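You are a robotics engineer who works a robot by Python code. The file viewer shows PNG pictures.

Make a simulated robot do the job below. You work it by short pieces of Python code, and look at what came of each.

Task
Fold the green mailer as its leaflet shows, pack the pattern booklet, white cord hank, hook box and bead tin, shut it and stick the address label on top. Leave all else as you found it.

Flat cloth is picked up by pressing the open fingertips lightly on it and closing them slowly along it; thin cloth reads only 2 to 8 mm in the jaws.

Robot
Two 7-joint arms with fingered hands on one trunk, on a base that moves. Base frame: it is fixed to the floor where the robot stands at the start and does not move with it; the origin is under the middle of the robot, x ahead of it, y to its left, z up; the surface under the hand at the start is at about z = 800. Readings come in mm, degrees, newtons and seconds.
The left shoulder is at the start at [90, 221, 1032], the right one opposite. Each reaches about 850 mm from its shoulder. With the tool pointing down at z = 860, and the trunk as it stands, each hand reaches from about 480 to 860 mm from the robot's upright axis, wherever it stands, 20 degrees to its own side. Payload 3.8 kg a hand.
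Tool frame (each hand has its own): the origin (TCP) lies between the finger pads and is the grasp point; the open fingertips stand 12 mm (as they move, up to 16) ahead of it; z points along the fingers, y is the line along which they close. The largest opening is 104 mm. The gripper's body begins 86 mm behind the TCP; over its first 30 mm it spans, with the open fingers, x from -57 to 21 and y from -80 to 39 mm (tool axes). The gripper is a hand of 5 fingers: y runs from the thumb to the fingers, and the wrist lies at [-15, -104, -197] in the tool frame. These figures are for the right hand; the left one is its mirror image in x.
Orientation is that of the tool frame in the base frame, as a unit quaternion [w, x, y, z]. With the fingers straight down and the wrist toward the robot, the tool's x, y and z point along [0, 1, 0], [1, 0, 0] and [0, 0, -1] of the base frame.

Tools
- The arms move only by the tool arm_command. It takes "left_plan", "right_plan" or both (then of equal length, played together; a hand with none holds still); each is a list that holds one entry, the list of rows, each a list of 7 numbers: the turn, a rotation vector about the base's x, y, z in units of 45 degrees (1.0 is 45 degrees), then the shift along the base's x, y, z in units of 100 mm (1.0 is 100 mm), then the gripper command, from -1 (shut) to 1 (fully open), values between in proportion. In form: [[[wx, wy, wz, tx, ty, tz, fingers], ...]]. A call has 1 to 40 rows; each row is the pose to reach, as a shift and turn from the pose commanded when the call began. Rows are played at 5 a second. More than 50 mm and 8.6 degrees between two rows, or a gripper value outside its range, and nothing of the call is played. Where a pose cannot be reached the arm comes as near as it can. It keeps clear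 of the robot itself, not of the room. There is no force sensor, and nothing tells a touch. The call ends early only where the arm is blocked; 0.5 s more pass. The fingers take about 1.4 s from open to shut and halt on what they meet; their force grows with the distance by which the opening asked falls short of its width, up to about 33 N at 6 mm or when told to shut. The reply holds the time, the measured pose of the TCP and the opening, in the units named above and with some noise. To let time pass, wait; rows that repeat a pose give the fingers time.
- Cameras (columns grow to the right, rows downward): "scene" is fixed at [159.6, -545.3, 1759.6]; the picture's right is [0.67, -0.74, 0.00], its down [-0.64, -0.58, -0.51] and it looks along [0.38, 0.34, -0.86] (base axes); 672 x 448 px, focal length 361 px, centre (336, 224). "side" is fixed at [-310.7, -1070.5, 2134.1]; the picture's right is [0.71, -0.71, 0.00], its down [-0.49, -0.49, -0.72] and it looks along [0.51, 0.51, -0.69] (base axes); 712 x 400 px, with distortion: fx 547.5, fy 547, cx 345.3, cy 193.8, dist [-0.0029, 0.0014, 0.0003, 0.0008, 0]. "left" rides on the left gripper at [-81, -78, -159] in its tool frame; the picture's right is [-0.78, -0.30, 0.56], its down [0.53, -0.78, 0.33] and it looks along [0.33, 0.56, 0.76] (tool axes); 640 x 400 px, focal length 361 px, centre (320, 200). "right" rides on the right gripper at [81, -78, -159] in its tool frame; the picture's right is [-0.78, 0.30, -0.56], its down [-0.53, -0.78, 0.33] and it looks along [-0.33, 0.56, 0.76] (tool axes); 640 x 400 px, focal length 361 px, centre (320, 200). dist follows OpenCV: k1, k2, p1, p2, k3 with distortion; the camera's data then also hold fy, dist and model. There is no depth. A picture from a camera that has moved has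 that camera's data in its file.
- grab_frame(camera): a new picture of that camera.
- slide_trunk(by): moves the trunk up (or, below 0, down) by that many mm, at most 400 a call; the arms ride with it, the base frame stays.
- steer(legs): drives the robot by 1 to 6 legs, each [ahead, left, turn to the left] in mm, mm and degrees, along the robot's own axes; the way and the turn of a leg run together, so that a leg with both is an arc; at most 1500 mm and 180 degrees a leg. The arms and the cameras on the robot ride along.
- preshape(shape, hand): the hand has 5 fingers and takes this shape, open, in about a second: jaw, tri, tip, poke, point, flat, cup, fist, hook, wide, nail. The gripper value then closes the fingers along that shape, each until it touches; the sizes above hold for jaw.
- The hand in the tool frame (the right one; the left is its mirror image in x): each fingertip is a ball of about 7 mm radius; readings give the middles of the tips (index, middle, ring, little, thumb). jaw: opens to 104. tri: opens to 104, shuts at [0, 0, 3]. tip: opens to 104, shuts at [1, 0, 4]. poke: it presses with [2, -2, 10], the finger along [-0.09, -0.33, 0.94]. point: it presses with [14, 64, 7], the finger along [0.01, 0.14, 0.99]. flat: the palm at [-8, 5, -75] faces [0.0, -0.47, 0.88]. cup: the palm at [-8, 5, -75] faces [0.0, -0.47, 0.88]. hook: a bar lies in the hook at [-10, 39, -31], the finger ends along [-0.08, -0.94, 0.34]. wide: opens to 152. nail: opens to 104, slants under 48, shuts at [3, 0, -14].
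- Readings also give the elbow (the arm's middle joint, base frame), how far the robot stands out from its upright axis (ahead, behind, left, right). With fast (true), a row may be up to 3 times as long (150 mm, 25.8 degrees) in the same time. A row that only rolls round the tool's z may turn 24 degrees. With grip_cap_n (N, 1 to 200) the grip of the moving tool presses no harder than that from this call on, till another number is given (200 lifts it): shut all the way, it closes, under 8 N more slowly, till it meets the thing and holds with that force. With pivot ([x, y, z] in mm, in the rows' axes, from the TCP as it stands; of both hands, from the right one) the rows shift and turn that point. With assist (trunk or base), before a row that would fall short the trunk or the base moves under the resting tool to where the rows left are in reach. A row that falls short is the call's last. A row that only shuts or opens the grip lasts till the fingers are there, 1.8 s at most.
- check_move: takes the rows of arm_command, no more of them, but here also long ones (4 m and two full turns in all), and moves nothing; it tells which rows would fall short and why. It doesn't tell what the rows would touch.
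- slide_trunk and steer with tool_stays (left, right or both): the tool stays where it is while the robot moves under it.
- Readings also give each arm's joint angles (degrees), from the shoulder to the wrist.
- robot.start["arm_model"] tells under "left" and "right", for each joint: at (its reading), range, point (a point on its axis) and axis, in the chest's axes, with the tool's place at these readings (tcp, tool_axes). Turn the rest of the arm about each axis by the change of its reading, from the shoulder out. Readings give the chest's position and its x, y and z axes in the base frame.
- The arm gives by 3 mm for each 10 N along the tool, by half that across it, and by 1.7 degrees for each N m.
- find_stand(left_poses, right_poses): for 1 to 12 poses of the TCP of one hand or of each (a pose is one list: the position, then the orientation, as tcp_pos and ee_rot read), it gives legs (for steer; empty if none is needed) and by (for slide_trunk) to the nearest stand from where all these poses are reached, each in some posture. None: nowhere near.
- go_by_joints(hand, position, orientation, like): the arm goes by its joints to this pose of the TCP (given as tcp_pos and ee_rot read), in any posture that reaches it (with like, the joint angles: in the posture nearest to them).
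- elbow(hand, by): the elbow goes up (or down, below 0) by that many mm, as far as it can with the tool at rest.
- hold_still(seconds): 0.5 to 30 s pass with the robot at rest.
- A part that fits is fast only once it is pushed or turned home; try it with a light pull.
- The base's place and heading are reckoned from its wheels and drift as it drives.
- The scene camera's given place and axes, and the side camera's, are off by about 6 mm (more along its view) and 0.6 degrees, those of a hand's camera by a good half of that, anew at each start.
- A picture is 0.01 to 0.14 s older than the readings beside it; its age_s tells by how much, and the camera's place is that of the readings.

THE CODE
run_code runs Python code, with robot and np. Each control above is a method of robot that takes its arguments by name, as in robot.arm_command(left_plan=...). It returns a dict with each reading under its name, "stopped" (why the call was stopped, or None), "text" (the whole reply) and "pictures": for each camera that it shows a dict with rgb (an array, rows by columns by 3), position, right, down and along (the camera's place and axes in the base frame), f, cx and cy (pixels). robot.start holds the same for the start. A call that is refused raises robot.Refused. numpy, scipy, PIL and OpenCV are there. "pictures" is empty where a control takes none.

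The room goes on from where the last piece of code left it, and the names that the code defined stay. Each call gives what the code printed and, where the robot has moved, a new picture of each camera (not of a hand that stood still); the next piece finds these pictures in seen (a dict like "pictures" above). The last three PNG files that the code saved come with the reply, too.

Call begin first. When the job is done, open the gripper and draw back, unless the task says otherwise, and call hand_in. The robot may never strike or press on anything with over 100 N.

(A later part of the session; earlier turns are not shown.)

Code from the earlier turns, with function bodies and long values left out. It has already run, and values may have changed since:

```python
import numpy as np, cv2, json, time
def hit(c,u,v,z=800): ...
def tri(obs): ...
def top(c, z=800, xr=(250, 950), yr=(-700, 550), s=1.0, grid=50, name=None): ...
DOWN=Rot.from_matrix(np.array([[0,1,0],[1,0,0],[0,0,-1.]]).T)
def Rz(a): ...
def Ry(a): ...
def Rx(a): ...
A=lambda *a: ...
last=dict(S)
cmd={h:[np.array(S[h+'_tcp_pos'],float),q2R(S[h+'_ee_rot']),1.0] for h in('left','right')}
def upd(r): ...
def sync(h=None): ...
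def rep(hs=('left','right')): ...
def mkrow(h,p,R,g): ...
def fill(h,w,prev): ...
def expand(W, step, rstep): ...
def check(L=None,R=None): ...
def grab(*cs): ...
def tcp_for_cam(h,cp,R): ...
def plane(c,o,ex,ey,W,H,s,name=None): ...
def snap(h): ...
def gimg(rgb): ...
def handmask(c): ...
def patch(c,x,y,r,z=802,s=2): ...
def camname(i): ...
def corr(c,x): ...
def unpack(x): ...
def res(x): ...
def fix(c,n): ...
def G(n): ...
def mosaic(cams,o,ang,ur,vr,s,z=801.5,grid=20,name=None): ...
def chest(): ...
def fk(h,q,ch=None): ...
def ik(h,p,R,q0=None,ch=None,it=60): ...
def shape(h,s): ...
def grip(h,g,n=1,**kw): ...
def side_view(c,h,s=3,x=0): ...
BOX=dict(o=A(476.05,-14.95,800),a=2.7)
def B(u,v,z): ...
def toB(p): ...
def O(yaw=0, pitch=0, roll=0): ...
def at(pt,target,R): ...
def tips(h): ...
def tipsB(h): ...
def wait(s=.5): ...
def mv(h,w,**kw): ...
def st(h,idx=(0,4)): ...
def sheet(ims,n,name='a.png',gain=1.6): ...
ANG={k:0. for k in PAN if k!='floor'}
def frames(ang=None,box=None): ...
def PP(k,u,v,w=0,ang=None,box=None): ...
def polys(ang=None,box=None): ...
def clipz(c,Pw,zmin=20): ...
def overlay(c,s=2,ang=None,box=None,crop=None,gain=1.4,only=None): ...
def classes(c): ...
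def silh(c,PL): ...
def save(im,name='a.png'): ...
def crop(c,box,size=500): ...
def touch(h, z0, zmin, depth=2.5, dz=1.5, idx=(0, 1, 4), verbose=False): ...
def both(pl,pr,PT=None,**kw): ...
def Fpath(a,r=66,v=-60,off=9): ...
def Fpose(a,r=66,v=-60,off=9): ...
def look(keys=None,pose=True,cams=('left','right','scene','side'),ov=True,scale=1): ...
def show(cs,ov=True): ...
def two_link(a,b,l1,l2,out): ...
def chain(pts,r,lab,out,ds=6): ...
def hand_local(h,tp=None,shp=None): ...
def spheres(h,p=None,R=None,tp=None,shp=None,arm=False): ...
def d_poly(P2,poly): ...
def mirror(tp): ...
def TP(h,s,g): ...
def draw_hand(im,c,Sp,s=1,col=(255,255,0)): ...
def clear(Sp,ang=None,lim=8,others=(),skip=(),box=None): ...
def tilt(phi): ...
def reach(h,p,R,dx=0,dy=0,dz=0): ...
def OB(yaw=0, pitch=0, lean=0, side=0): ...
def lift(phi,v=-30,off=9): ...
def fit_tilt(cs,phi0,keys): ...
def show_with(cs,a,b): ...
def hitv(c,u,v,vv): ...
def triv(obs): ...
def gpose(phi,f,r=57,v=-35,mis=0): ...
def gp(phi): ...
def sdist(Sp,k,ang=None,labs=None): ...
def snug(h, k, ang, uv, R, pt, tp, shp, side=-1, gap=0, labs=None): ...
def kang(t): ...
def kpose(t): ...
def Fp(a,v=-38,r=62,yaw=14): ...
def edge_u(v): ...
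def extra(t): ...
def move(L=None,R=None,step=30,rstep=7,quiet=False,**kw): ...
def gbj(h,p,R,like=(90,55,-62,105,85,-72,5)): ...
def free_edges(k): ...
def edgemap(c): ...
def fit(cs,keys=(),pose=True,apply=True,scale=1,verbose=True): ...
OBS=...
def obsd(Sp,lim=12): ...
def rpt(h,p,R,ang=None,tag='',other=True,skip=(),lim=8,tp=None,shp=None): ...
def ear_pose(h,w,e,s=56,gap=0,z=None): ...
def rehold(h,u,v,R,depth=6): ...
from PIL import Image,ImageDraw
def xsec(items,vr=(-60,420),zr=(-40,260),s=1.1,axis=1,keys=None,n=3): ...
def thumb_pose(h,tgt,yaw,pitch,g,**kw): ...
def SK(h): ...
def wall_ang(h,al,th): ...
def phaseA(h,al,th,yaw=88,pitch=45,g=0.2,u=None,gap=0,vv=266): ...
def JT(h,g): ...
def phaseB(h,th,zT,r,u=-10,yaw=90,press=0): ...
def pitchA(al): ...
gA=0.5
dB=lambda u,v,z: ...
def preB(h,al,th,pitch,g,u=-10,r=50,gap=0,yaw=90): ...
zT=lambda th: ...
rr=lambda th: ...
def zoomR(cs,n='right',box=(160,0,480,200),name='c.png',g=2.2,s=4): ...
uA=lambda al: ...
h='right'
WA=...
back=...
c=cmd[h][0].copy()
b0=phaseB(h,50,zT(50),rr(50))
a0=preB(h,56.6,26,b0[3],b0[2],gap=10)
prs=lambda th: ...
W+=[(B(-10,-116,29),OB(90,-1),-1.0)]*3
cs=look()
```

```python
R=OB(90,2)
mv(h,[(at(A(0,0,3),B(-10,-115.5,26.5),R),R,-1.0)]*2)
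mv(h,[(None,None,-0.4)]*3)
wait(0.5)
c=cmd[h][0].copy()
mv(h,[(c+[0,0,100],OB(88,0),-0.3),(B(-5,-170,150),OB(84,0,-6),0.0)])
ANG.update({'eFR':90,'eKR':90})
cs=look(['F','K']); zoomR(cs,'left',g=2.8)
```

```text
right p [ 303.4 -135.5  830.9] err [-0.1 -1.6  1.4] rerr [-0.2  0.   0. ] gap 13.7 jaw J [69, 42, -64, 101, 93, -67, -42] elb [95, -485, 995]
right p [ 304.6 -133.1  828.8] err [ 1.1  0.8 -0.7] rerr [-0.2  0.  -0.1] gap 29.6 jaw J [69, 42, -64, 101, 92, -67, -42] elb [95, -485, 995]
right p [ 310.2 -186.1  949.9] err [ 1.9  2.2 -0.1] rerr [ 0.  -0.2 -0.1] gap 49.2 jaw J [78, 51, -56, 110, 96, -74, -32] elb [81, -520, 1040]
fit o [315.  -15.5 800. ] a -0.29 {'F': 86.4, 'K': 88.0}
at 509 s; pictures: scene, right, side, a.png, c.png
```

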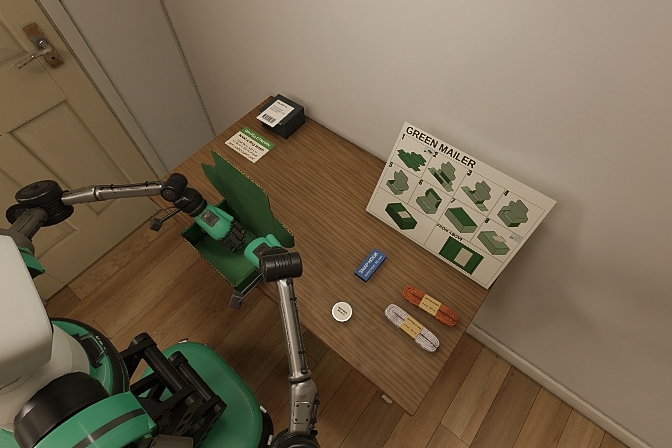

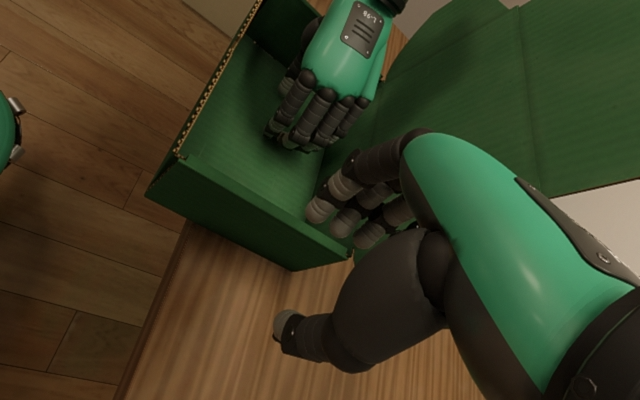

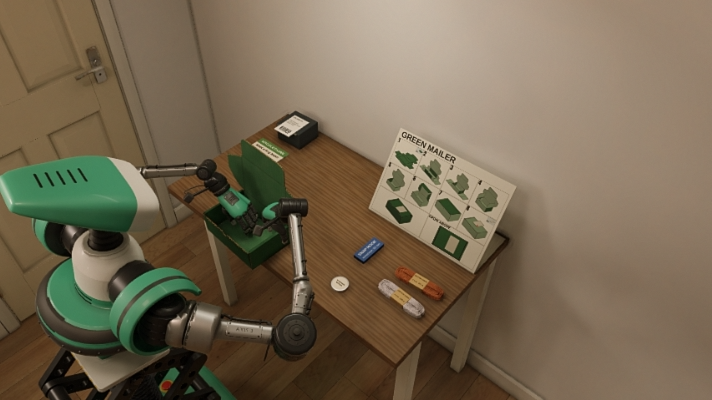

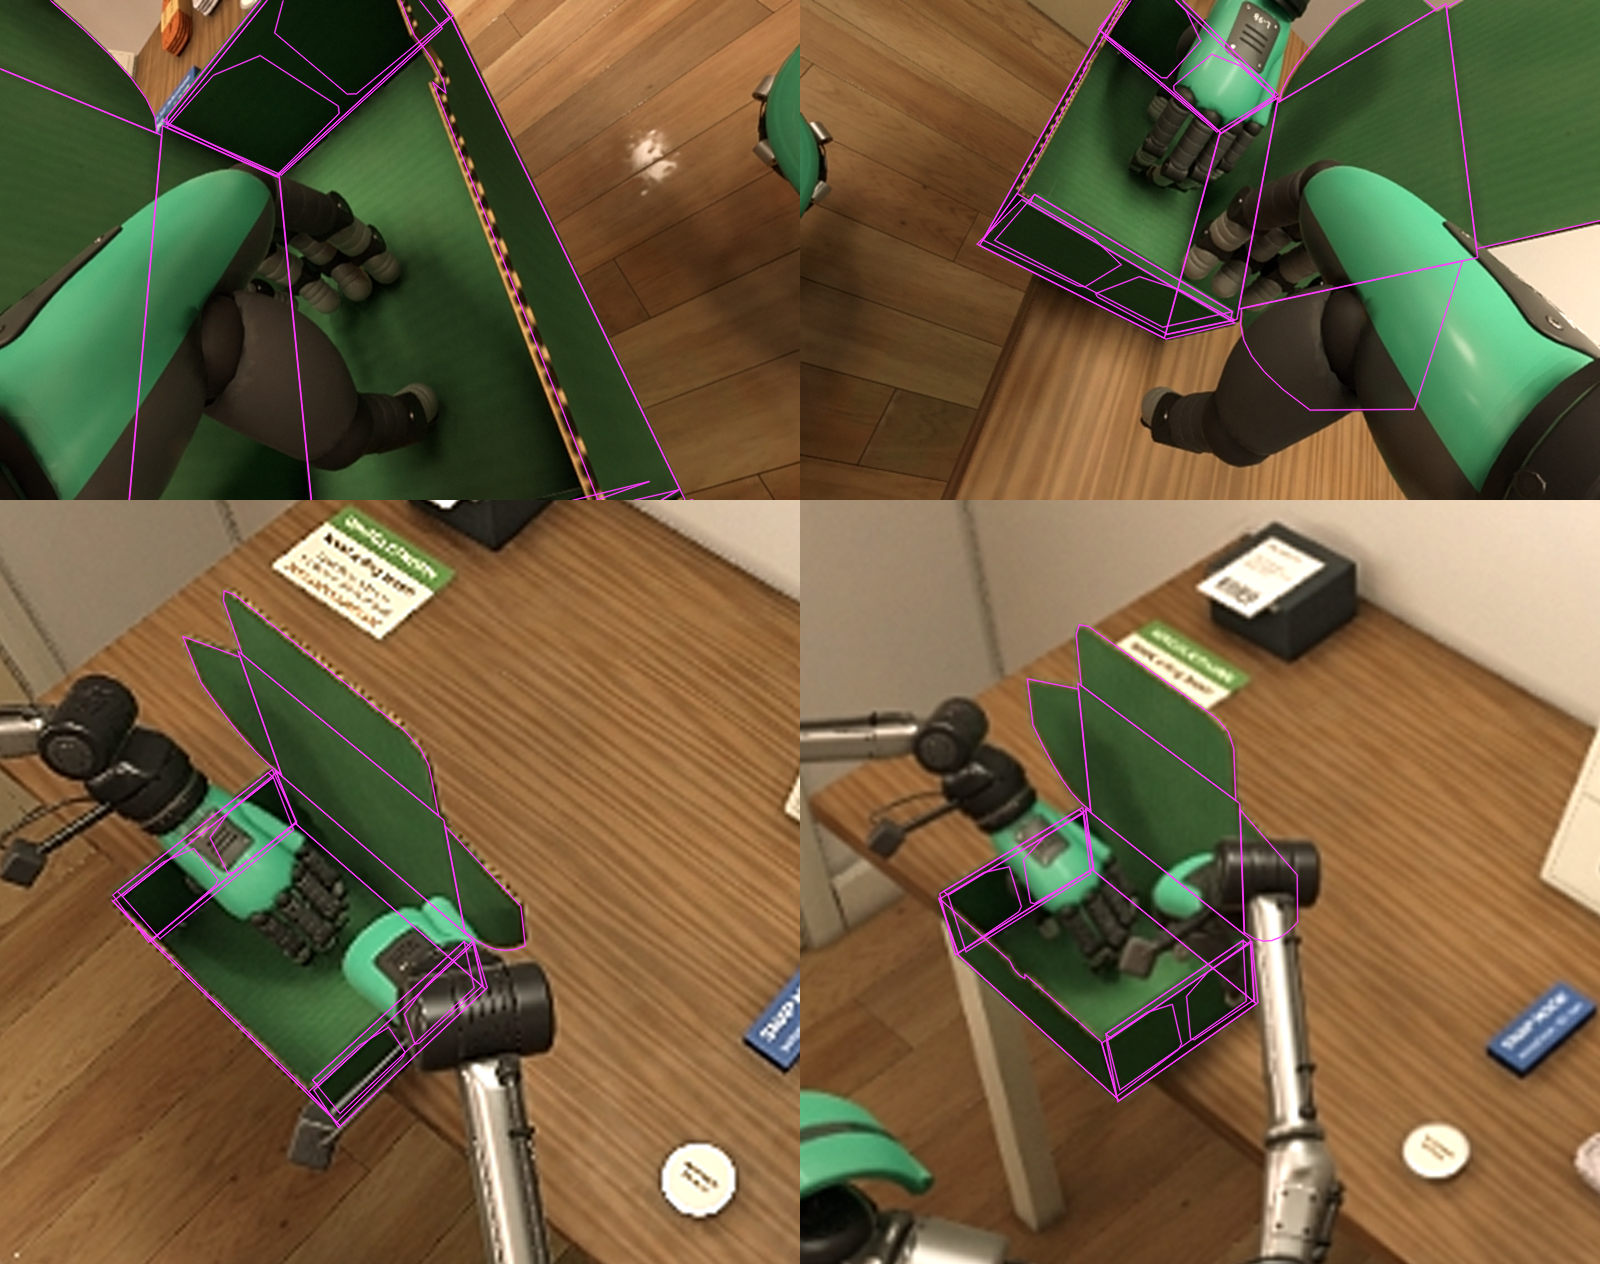

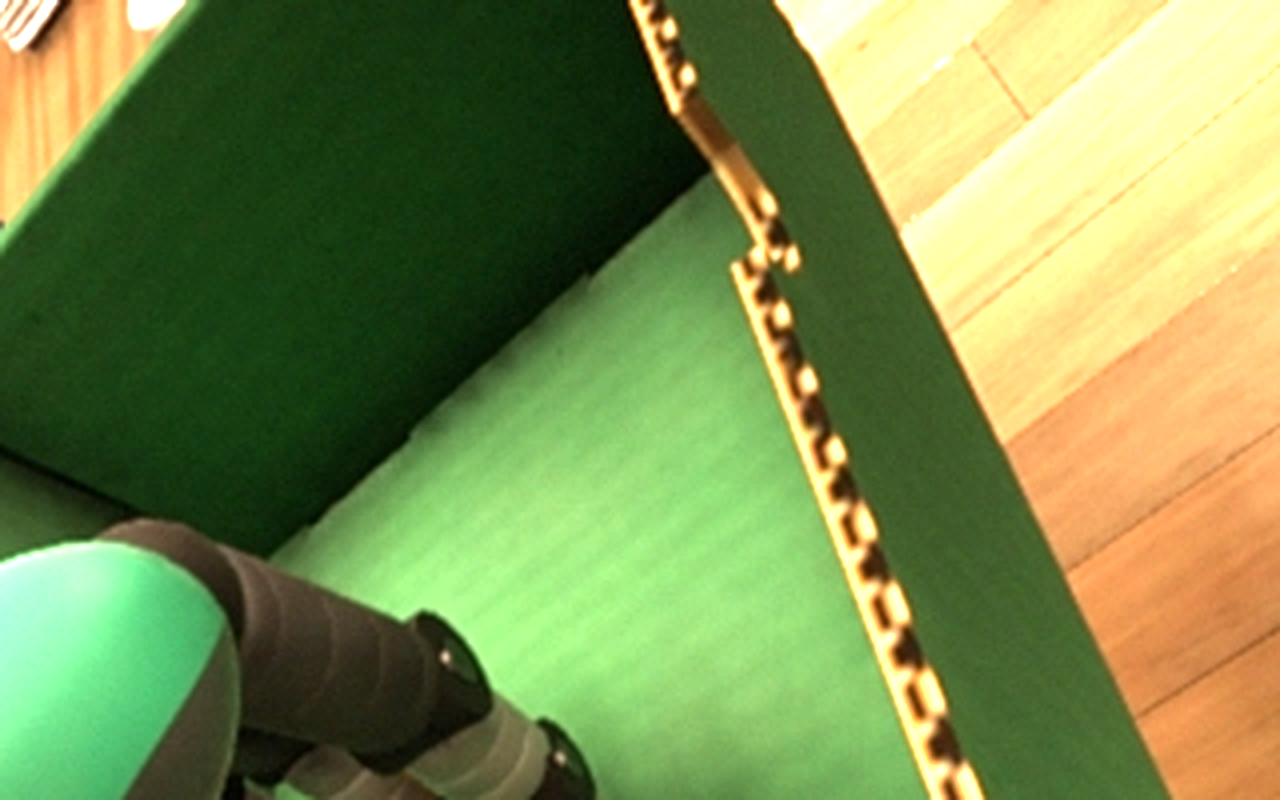

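```python
cl=cmd['left'][0].copy()
mv('left',[(cl+[0,0,20],),(cl+[0,0,130],),(B(-10,230,190),OB(-84,0,-6))])
R=OB(90,0)
mv('right',[(B(-8,-115.5,120),R,-0.3),(B(-8,-115.5,38),R)])
grip('right',-1,n=2,grip_cap_n=15)
print(tipsB('right').round(1)[[0,1,4]].tolist())
p=cmd['right'][0].copy()
mv('right',[(p+[88,8,0.5],)],step=10)
grip('right',-0.3,n=2)
p=cmd['right'][0].copy()
mv('right',[(p+[0,0,85],),(p+[-15,-80,130],)])
BOX['o']=BOX['o']+[88,8,0]
cs=look(['F','K'],scale=2); cs=look(['F','K','lid'])
```

```text
left p [303.5 217.3 988.7] err [-2.6  2.7 -1.3] rerr [ 0.2  0.  -0.1] gap 51.2 jaw J [70, 75, -41, 100, 116, -86, -60] elb [-10, 409, 1076]
right p [ 308.1 -129.3  836.9] err [ 1.7  1.6 -1.1] rerr [-0.1  0.2 -0.1] gap 36.4 jaw J [71, 40, -65, 100, 92, -69, -40] elb [103, -479, 996]
[[-12.9, -108.7, 33.6], [2.7, -108.6, 34.1], [-9.2, -126.8, 35.2]]
right p [ 394.  -121.3  836.3] err [-0.4  1.6 -2.2] rerr [-0.1  0.3  0.1] gap 4.5 jaw J [76, 26, -64, 74, 93, -74, -52] elb [143, -415, 1006]
right p [ 379.8 -202.9  968.7] err [0.4 0.  0.2] rerr [ 0.   0.  -0.2] gap 36.7 jaw J [86, 38, -57, 82, 102, -87, -48] elb [130, -473, 1056]
fit o [410.9 -10.9 800. ] a -4.89 {'F': 86.6, 'K': 88.4}
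fit o [410.9 -10.9 800. ] a -4.89 {'F': 86.6, 'K': 88.5, 'lid': -1.5}
at 523 s; pictures: scene, right, left, side, a.png
```

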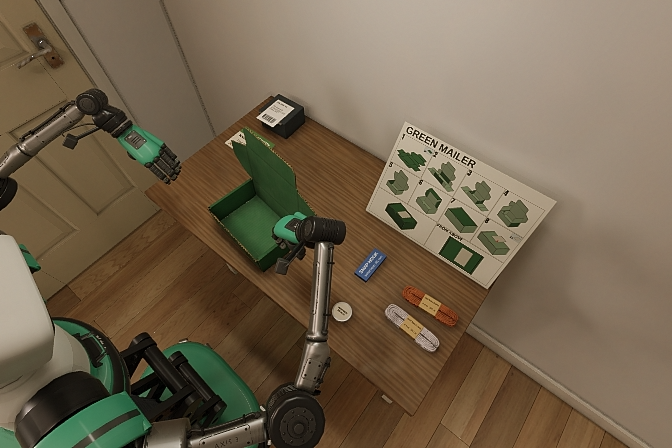

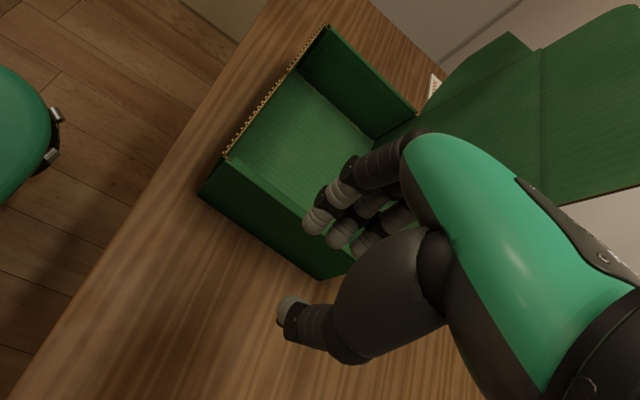

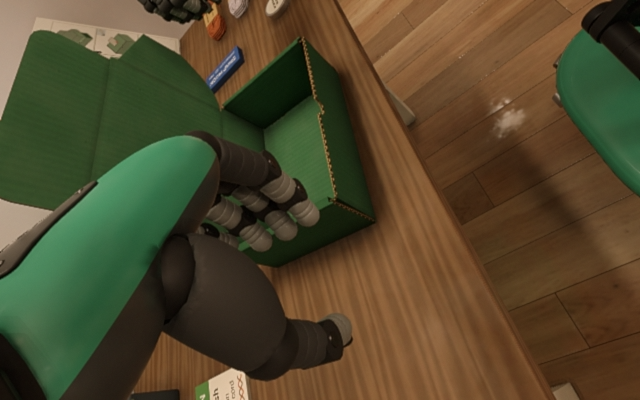

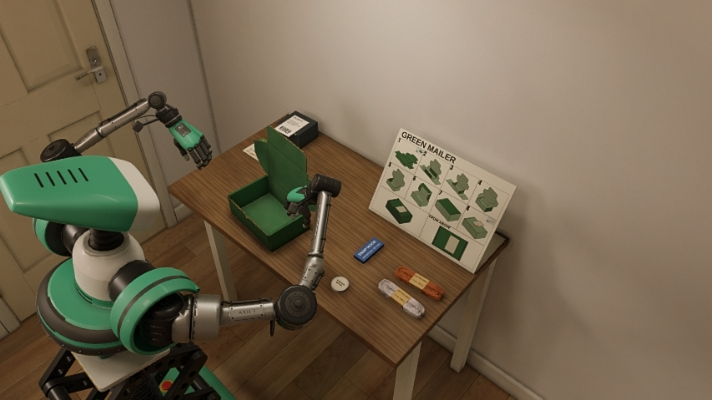

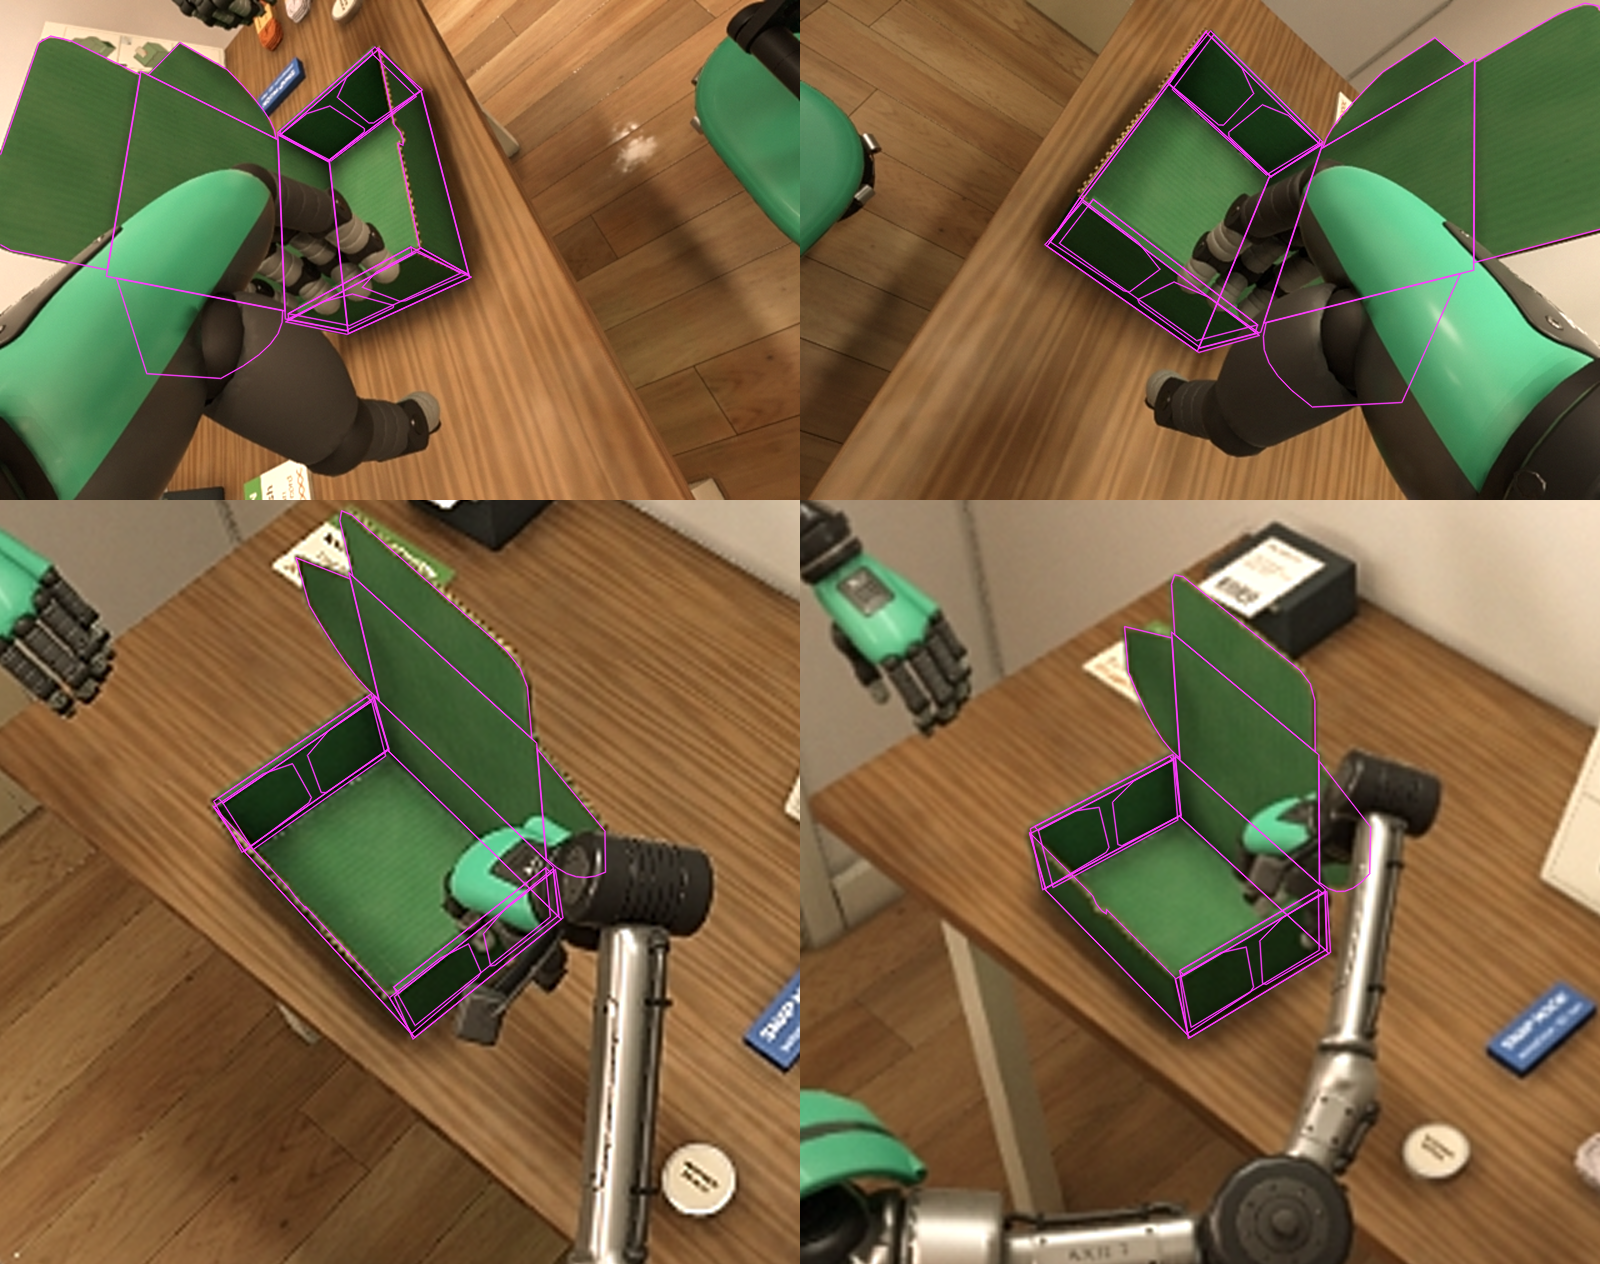

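```python
mv('right',[(A(350,-300,1000),Rz(70)*DOWN,0.5)],grip_cap_n=200)
r=upd(robot.steer(legs=[[80,190,0]],tool_stays='right')); print(extra(r['text']),r['stopped']); sync(); rep()
print(last['chest position'])
def OW(yaw=0,pitch=0,lean=0,side=0): return Ry(lean)*Rx(side)*Rz(yaw)*Ry(-pitch)*DOWN
Rv=OW(-10,0)
print(reach('left',A(540,330,920),Rv))
mv('left',[(A(450,380,1000),OW(-50,0),1.0),(A(560,335,915),Rv,1.0)])
c1=G('left')
Image.fromarray(c1['rgb']).resize((1600,1000),Image.LANCZOS).save('a.png')
```

```text
right p [ 347.7 -298.4  999.9] err [-2.3  1.6 -0.1] rerr [ 0.2 -0.4  0.1] gap 77.4 jaw J [82, 58, -51, 97, 104, -83, -33] elb [59, -546, 1066]
[] None
left p [383.3 404.8 988.4] err [0. 0. 0.] rerr [0. 0. 0.] gap 51.2 jaw J [70, 75, -41, 100, 116, -86, -60] elb [66, 598, 1076]
right p [ 346.5 -301.7  999.5] err [0. 0. 0.] rerr [0. 0. 0.] gap 78.4 jaw J [70, 87, -43, 95, 122, -88, -60] elb [5, -410, 1108]
[-66.7, 102.1, 1113.9]
ok[89, 55, -73, 94, 65, -66, 31]
left p [559.1 334.5 914.3] err [-0.9 -0.5 -0.7] rerr [ 0.3 -0.2  0. ] gap 97.2 jaw J [78, 48, -57, 88, 59, -70, 25] elb [177, 520, 1041]
at 532 s; pictures: scene, right, left, side, a.png
```

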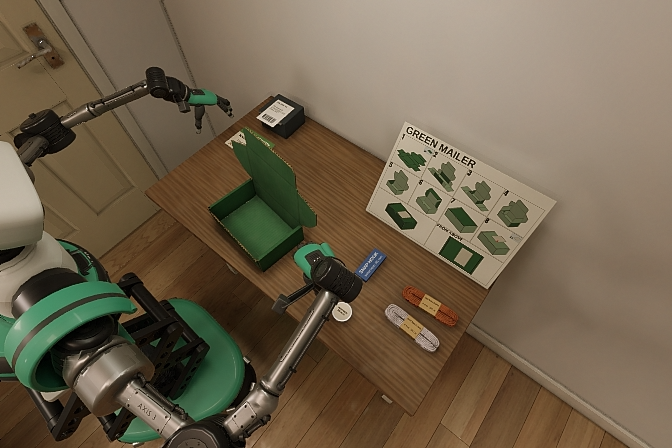

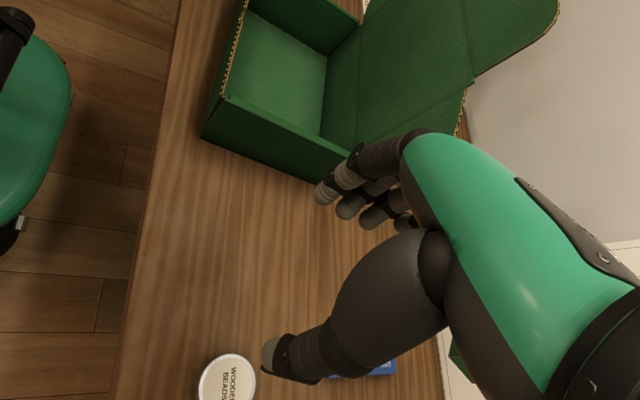

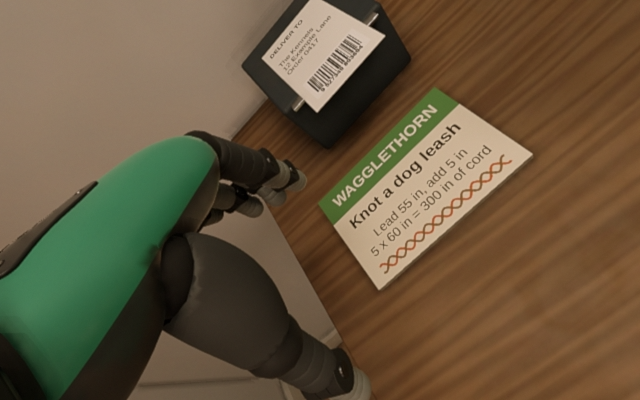

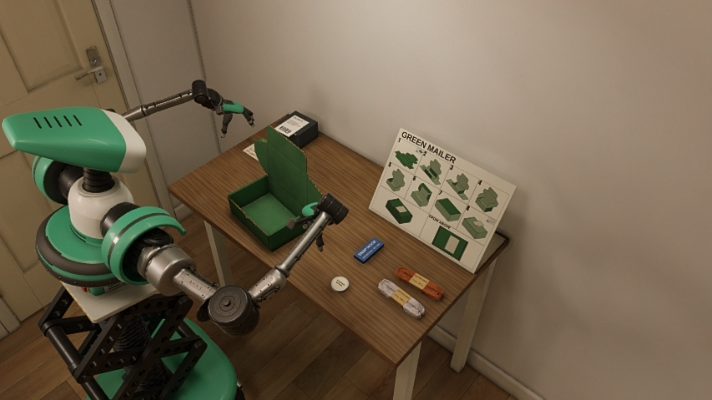

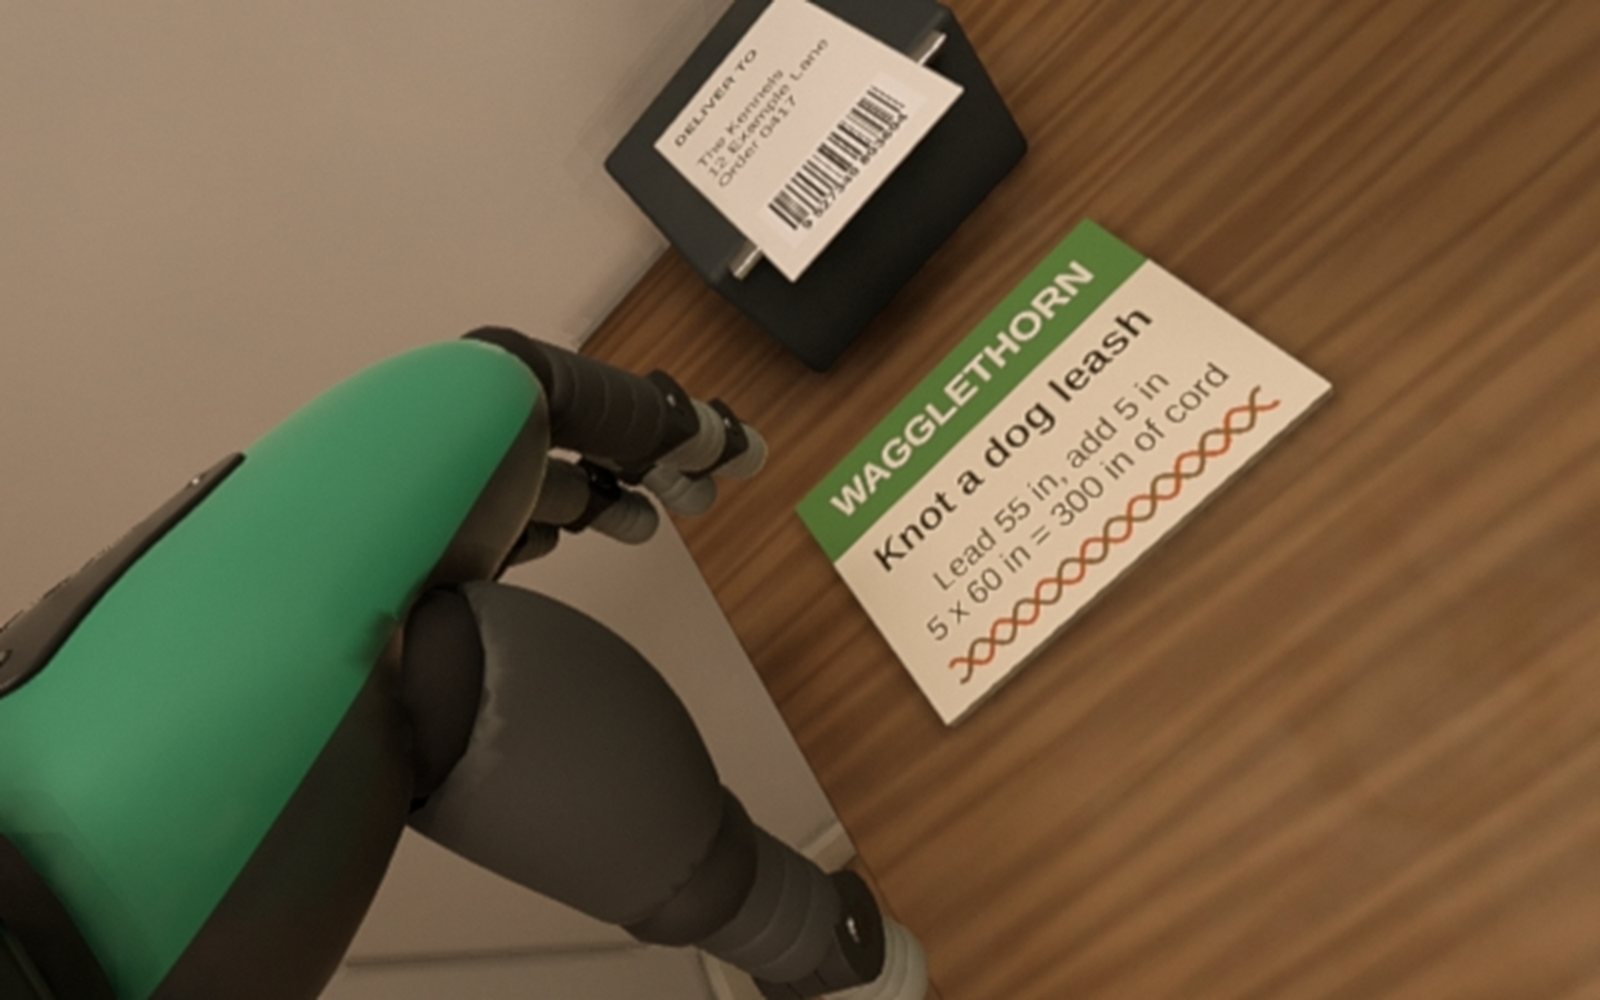

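```python
print([hit(c1,u/2.5,v/2.5,804).round(1) for u,v in((796,512),(1088,219),(1332,386),(947,723))])
mv('left',[(A(580,375,875),OW(-12,25),1.0)])
c2=G('left')
Image.fromarray(c2['rgb']).resize((1600,1000),Image.LANCZOS).save('a.png')
Image.fromarray(np.hstack([top(c,804,(550,710),(180,420),3.3,20) for c in (c1,c2)])).save('b.png')
```

```text
[array([674.9, 349.5, 804. ]), array([682.4, 200.5, 804. ]), array([578.1, 195.6, 804. ]), array([572. , 344.1, 804. ])]
left p [577.5 375.9 875.4] err [-2.5  0.9  0.4] rerr [ 0.4 -0.  -0.1] gap 97.2 jaw J [60, 61, -53, 97, 42, -34, 33] elb [108, 567, 1008]
at 535 s; pictures: scene, left, side, a.png, b.png
```

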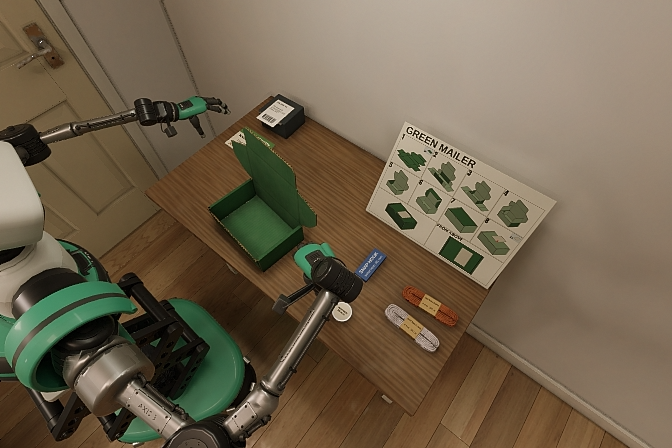

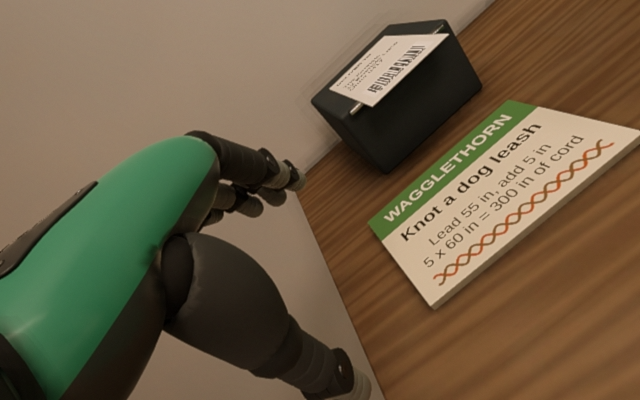

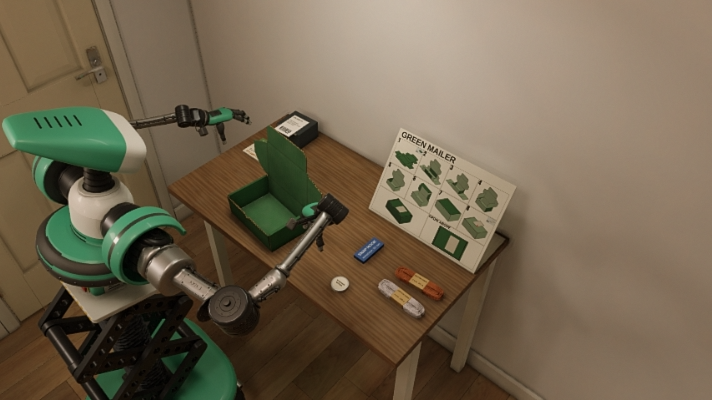

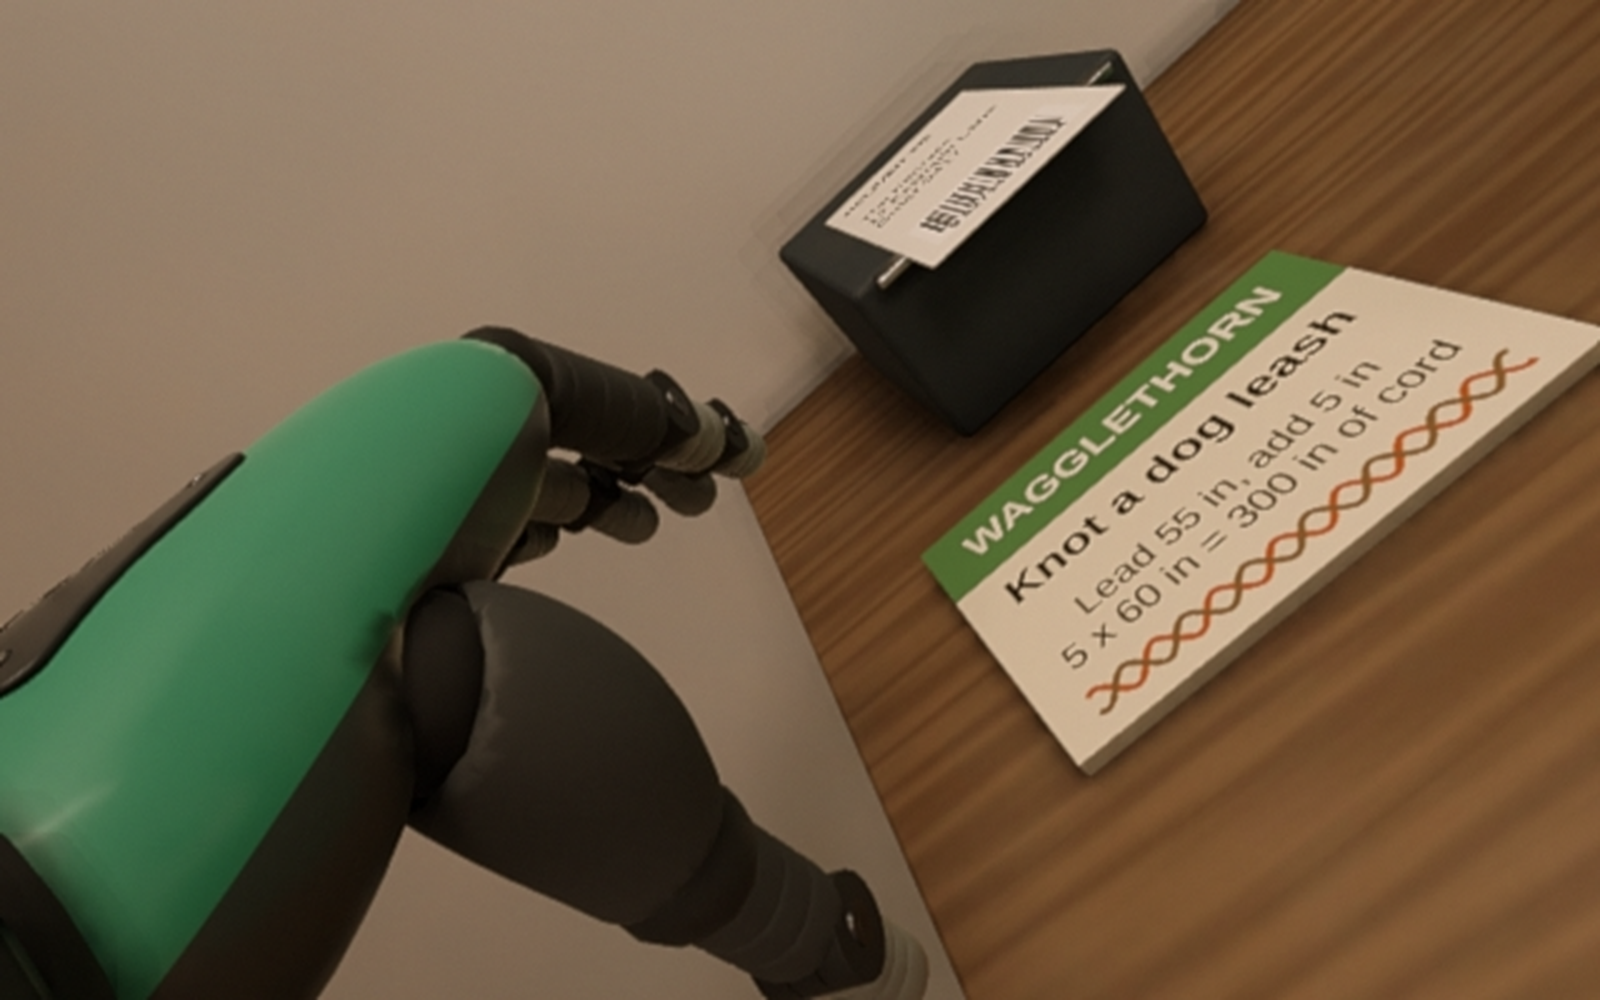

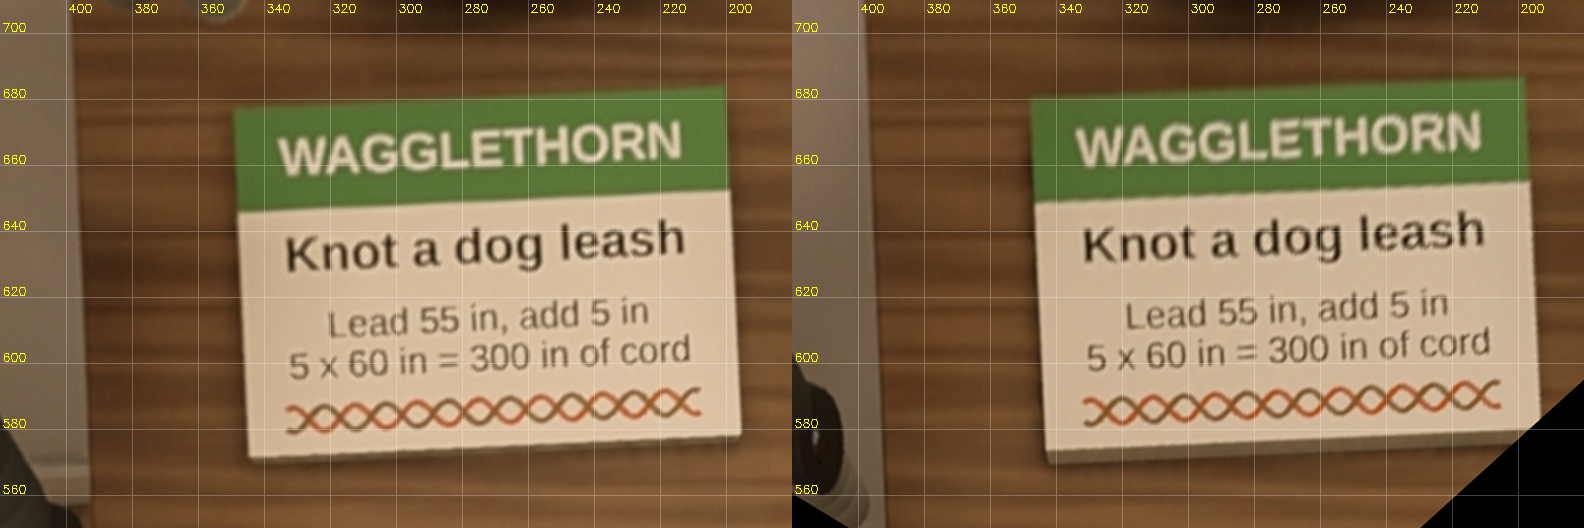

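```python
T2=lambda a,b: tri([(c1,a[0]/2.5,a[1]/2.5),(c2,b[0]/2.5,b[1]/2.5)])
for nm,a,b in [('bk farL',(796,512),(922,556)),('bk farR',(1088,219),(1273,250)),('bk nearL',(947,723),(1080,766)),
   ('lab nearL',(794,281),(931,267)),('lab nearR',(964,90),(1127,85)),('lab farL',(654,147),(825,223)),
   ('pr botL',(820,372),(966,437)),('pr botR',(1028,148),(1208,217)),('pr farL',(604,165),(779,257)),('bar L',(736,274),(881,286)),('bar R',(945,37),(1112,66))]:
    p,e=T2(a,b); print(nm,p.round(1),e)
print([hit(c1,u/2.5,v/2.5,806).round(1) for u,v in((796,512),(1088,219),(1332,386),(947,723))])
print([hit(c2,u/2.5,v/2.5,806).round(1) for u,v in((922,556),(1273,250),(1080,766))])
mv('left',[(A(560,330,950),OW(0,0),1.0)])
shape('left','wide')
for g in (1,0.7,0.5,0.35):
    grip('left',g,n=1); print(g,last['left_finger_gap'],last['left_fingertips'])
cw=G('right'); 
```

```text
bk farL [668.2 346.4 812.3] [array([ 0.5, -0.1]), array([-0.6,  0.1])]
bk farR [677.8 201.9 809.7] [array([-0.,  0.]), array([0., 0.])]
bk nearL [570.3 342.6 808. ] [array([ 0.5, -0.1]), array([-0.7,  0.1])]
lab nearL [684.9 286.2 878.4] [array([-0.1,  0. ]), array([ 0.1, -0. ])]
lab nearR [690.8 210.9 878. ] [array([ 0.7, -0.1]), array([-0.7,  0.2])]
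lab farL [796.4 295.3 878.7] [array([ 0.5, -0.1]), array([-0.5,  0.1])]
pr botL [718.1 309.1 805.3] [array([-0.,  0.]), array([0., 0.])]
pr botR [726.3 193.9 805.4] [array([ 0.3, -0. ]), array([-0.3,  0.1])]
pr farL [826.1 317.9 873. ] [array([ 0.3, -0.1]), array([-0.2,  0.1])]
bar L [711.9 299.7 874.5] [array([ 0.7, -0.2]), array([-0.7,  0.2])]
bar R [718.  200.9 875.5] [array([ 0.7, -0.1]), array([-0.7,  0.2])]
[array([673.4, 348.8, 806. ]), array([680.8, 201. , 806. ]), array([577.3, 196.1, 806. ]), array([571.2, 343.5, 806. ])]
[array([676.7, 346.9, 806. ]), array([683.2, 199.4, 806. ]), array([571.6, 342.5, 806. ])]
left p [558.7 333.3 948.7] err [-1.3  3.3 -1.3] rerr [ 0.4  0.1 -0.3] gap 97.2 jaw J [81, 46, -56, 89, 54, -79, 35] elb [188, 516, 1049]
1 151.7 [[-5.6, 81.2, -13.2], [11.0, 83.4, -13.0], [26.8, 82.7, -16.2], [46.6, 77.4, -37.1], [0.2, -83.4, -15.1]]
0.7 129.0 [[-6.1, 70.5, -4.8], [10.2, 70.8, -4.1], [27.4, 71.8, -8.8], [43.2, 68.5, -27.9], [0.3, -70.2, -5.5]]
0.5 113.8 [[-6.2, 63.7, -0.5], [10.6, 63.6, 0.6], [26.8, 65.1, -3.1], [43.0, 61.5, -22.3], [0.4, -64.3, -1.4]]
0.35 97.9 [[-6.5, 57.2, 3.2], [10.7, 57.2, 4.1], [26.9, 59.5, 0.4], [42.5, 57.4, -18.6], [-0.5, -57.6, 1.3]]
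at 544 s; pictures: scene, left, side
```

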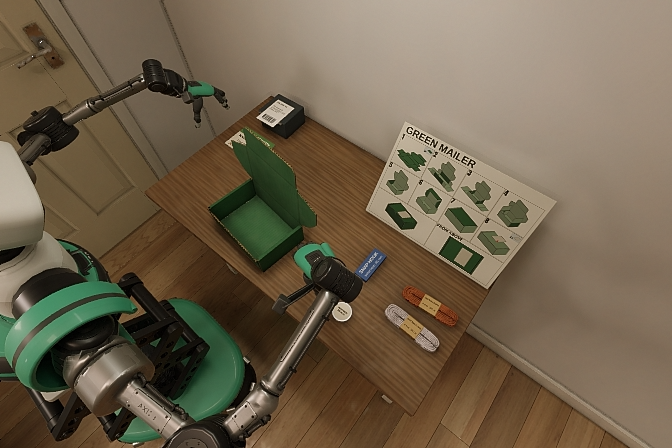

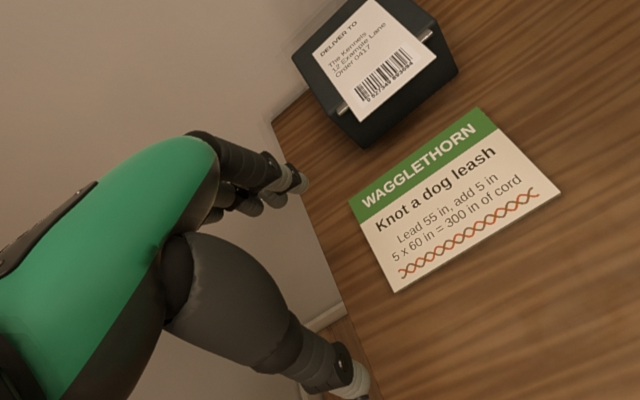

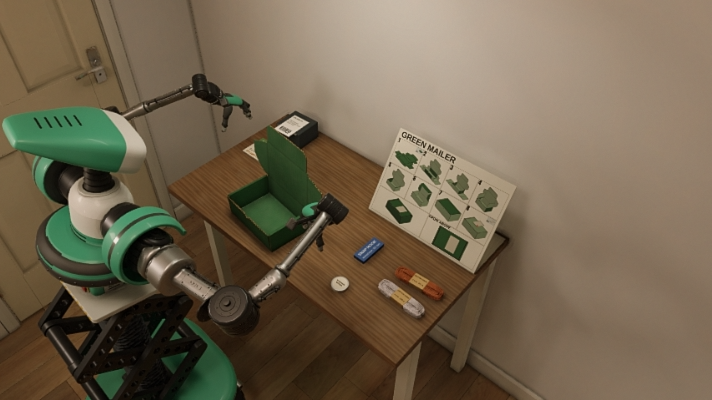

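```python
OBS['label']=(A(743,253,800.),4.6,A(57,38,80)); OBS['printer']=(A(778,257,800.),4.3,A(57,61,76)); OBS.pop('booklet',None)
Rb=OW(2.6,0); bk=A(625.7,272.4,0); pb=bk+Rz(2.6).apply([0,42,0])
grip('left',0.57)
tp=last['left_fingertips']; print(tp)
for z in (900,860,830,811): rpt('left',pb+[0,0,z],Rb,tp=tp,shp='wide',tag=str(z))
mv('left',[(pb+[-15,12,930],Rb),(pb+[-6,8,860],),(pb+[0,0,826],)])
c3=G('left')
t=tips('left'); print(t.round(1))
im=top(c3,806,(550,710),(180,420),4,20)
for q in t:
    cv2.circle(im,(int((420-q[1])*4),int((710-q[0])*4)),28,(0,255,255),1)
Image.fromarray(im).save('b.png')
```

```text
[[-6.4, 61.4, 0.9], [10.8, 67.2, 0.4], [26.9, 67.0, -4.1], [42.5, 63.6, -24.1], [0.2, -67.2, -3.9]]
900 ok[92, 37, -76, 69, 58, -65, 38]  
860 ok[88, 36, -76, 68, 55, -62, 39]  
830 ok[85, 35, -76, 67, 54, -59, 40]  
811 ok[83, 35, -77, 66, 53, -57, 40] index-table:3 
left p [624.3 314.9 824.9] err [ 0.5  0.5 -1.1] rerr [ 0.2 -0.1 -0. ] gap 116.8 wide J [76, 33, -61, 66, 45, -63, 35] elb [218, 457, 1009]
[[687.7 311.8 823.8]
 [690.9 328.7 824.6]
 [690.  344.8 829.2]
 [686.4 360.4 849.5]
 [557.2 312.  828.7]]
at 547 s; pictures: scene, left, side, b.png
```

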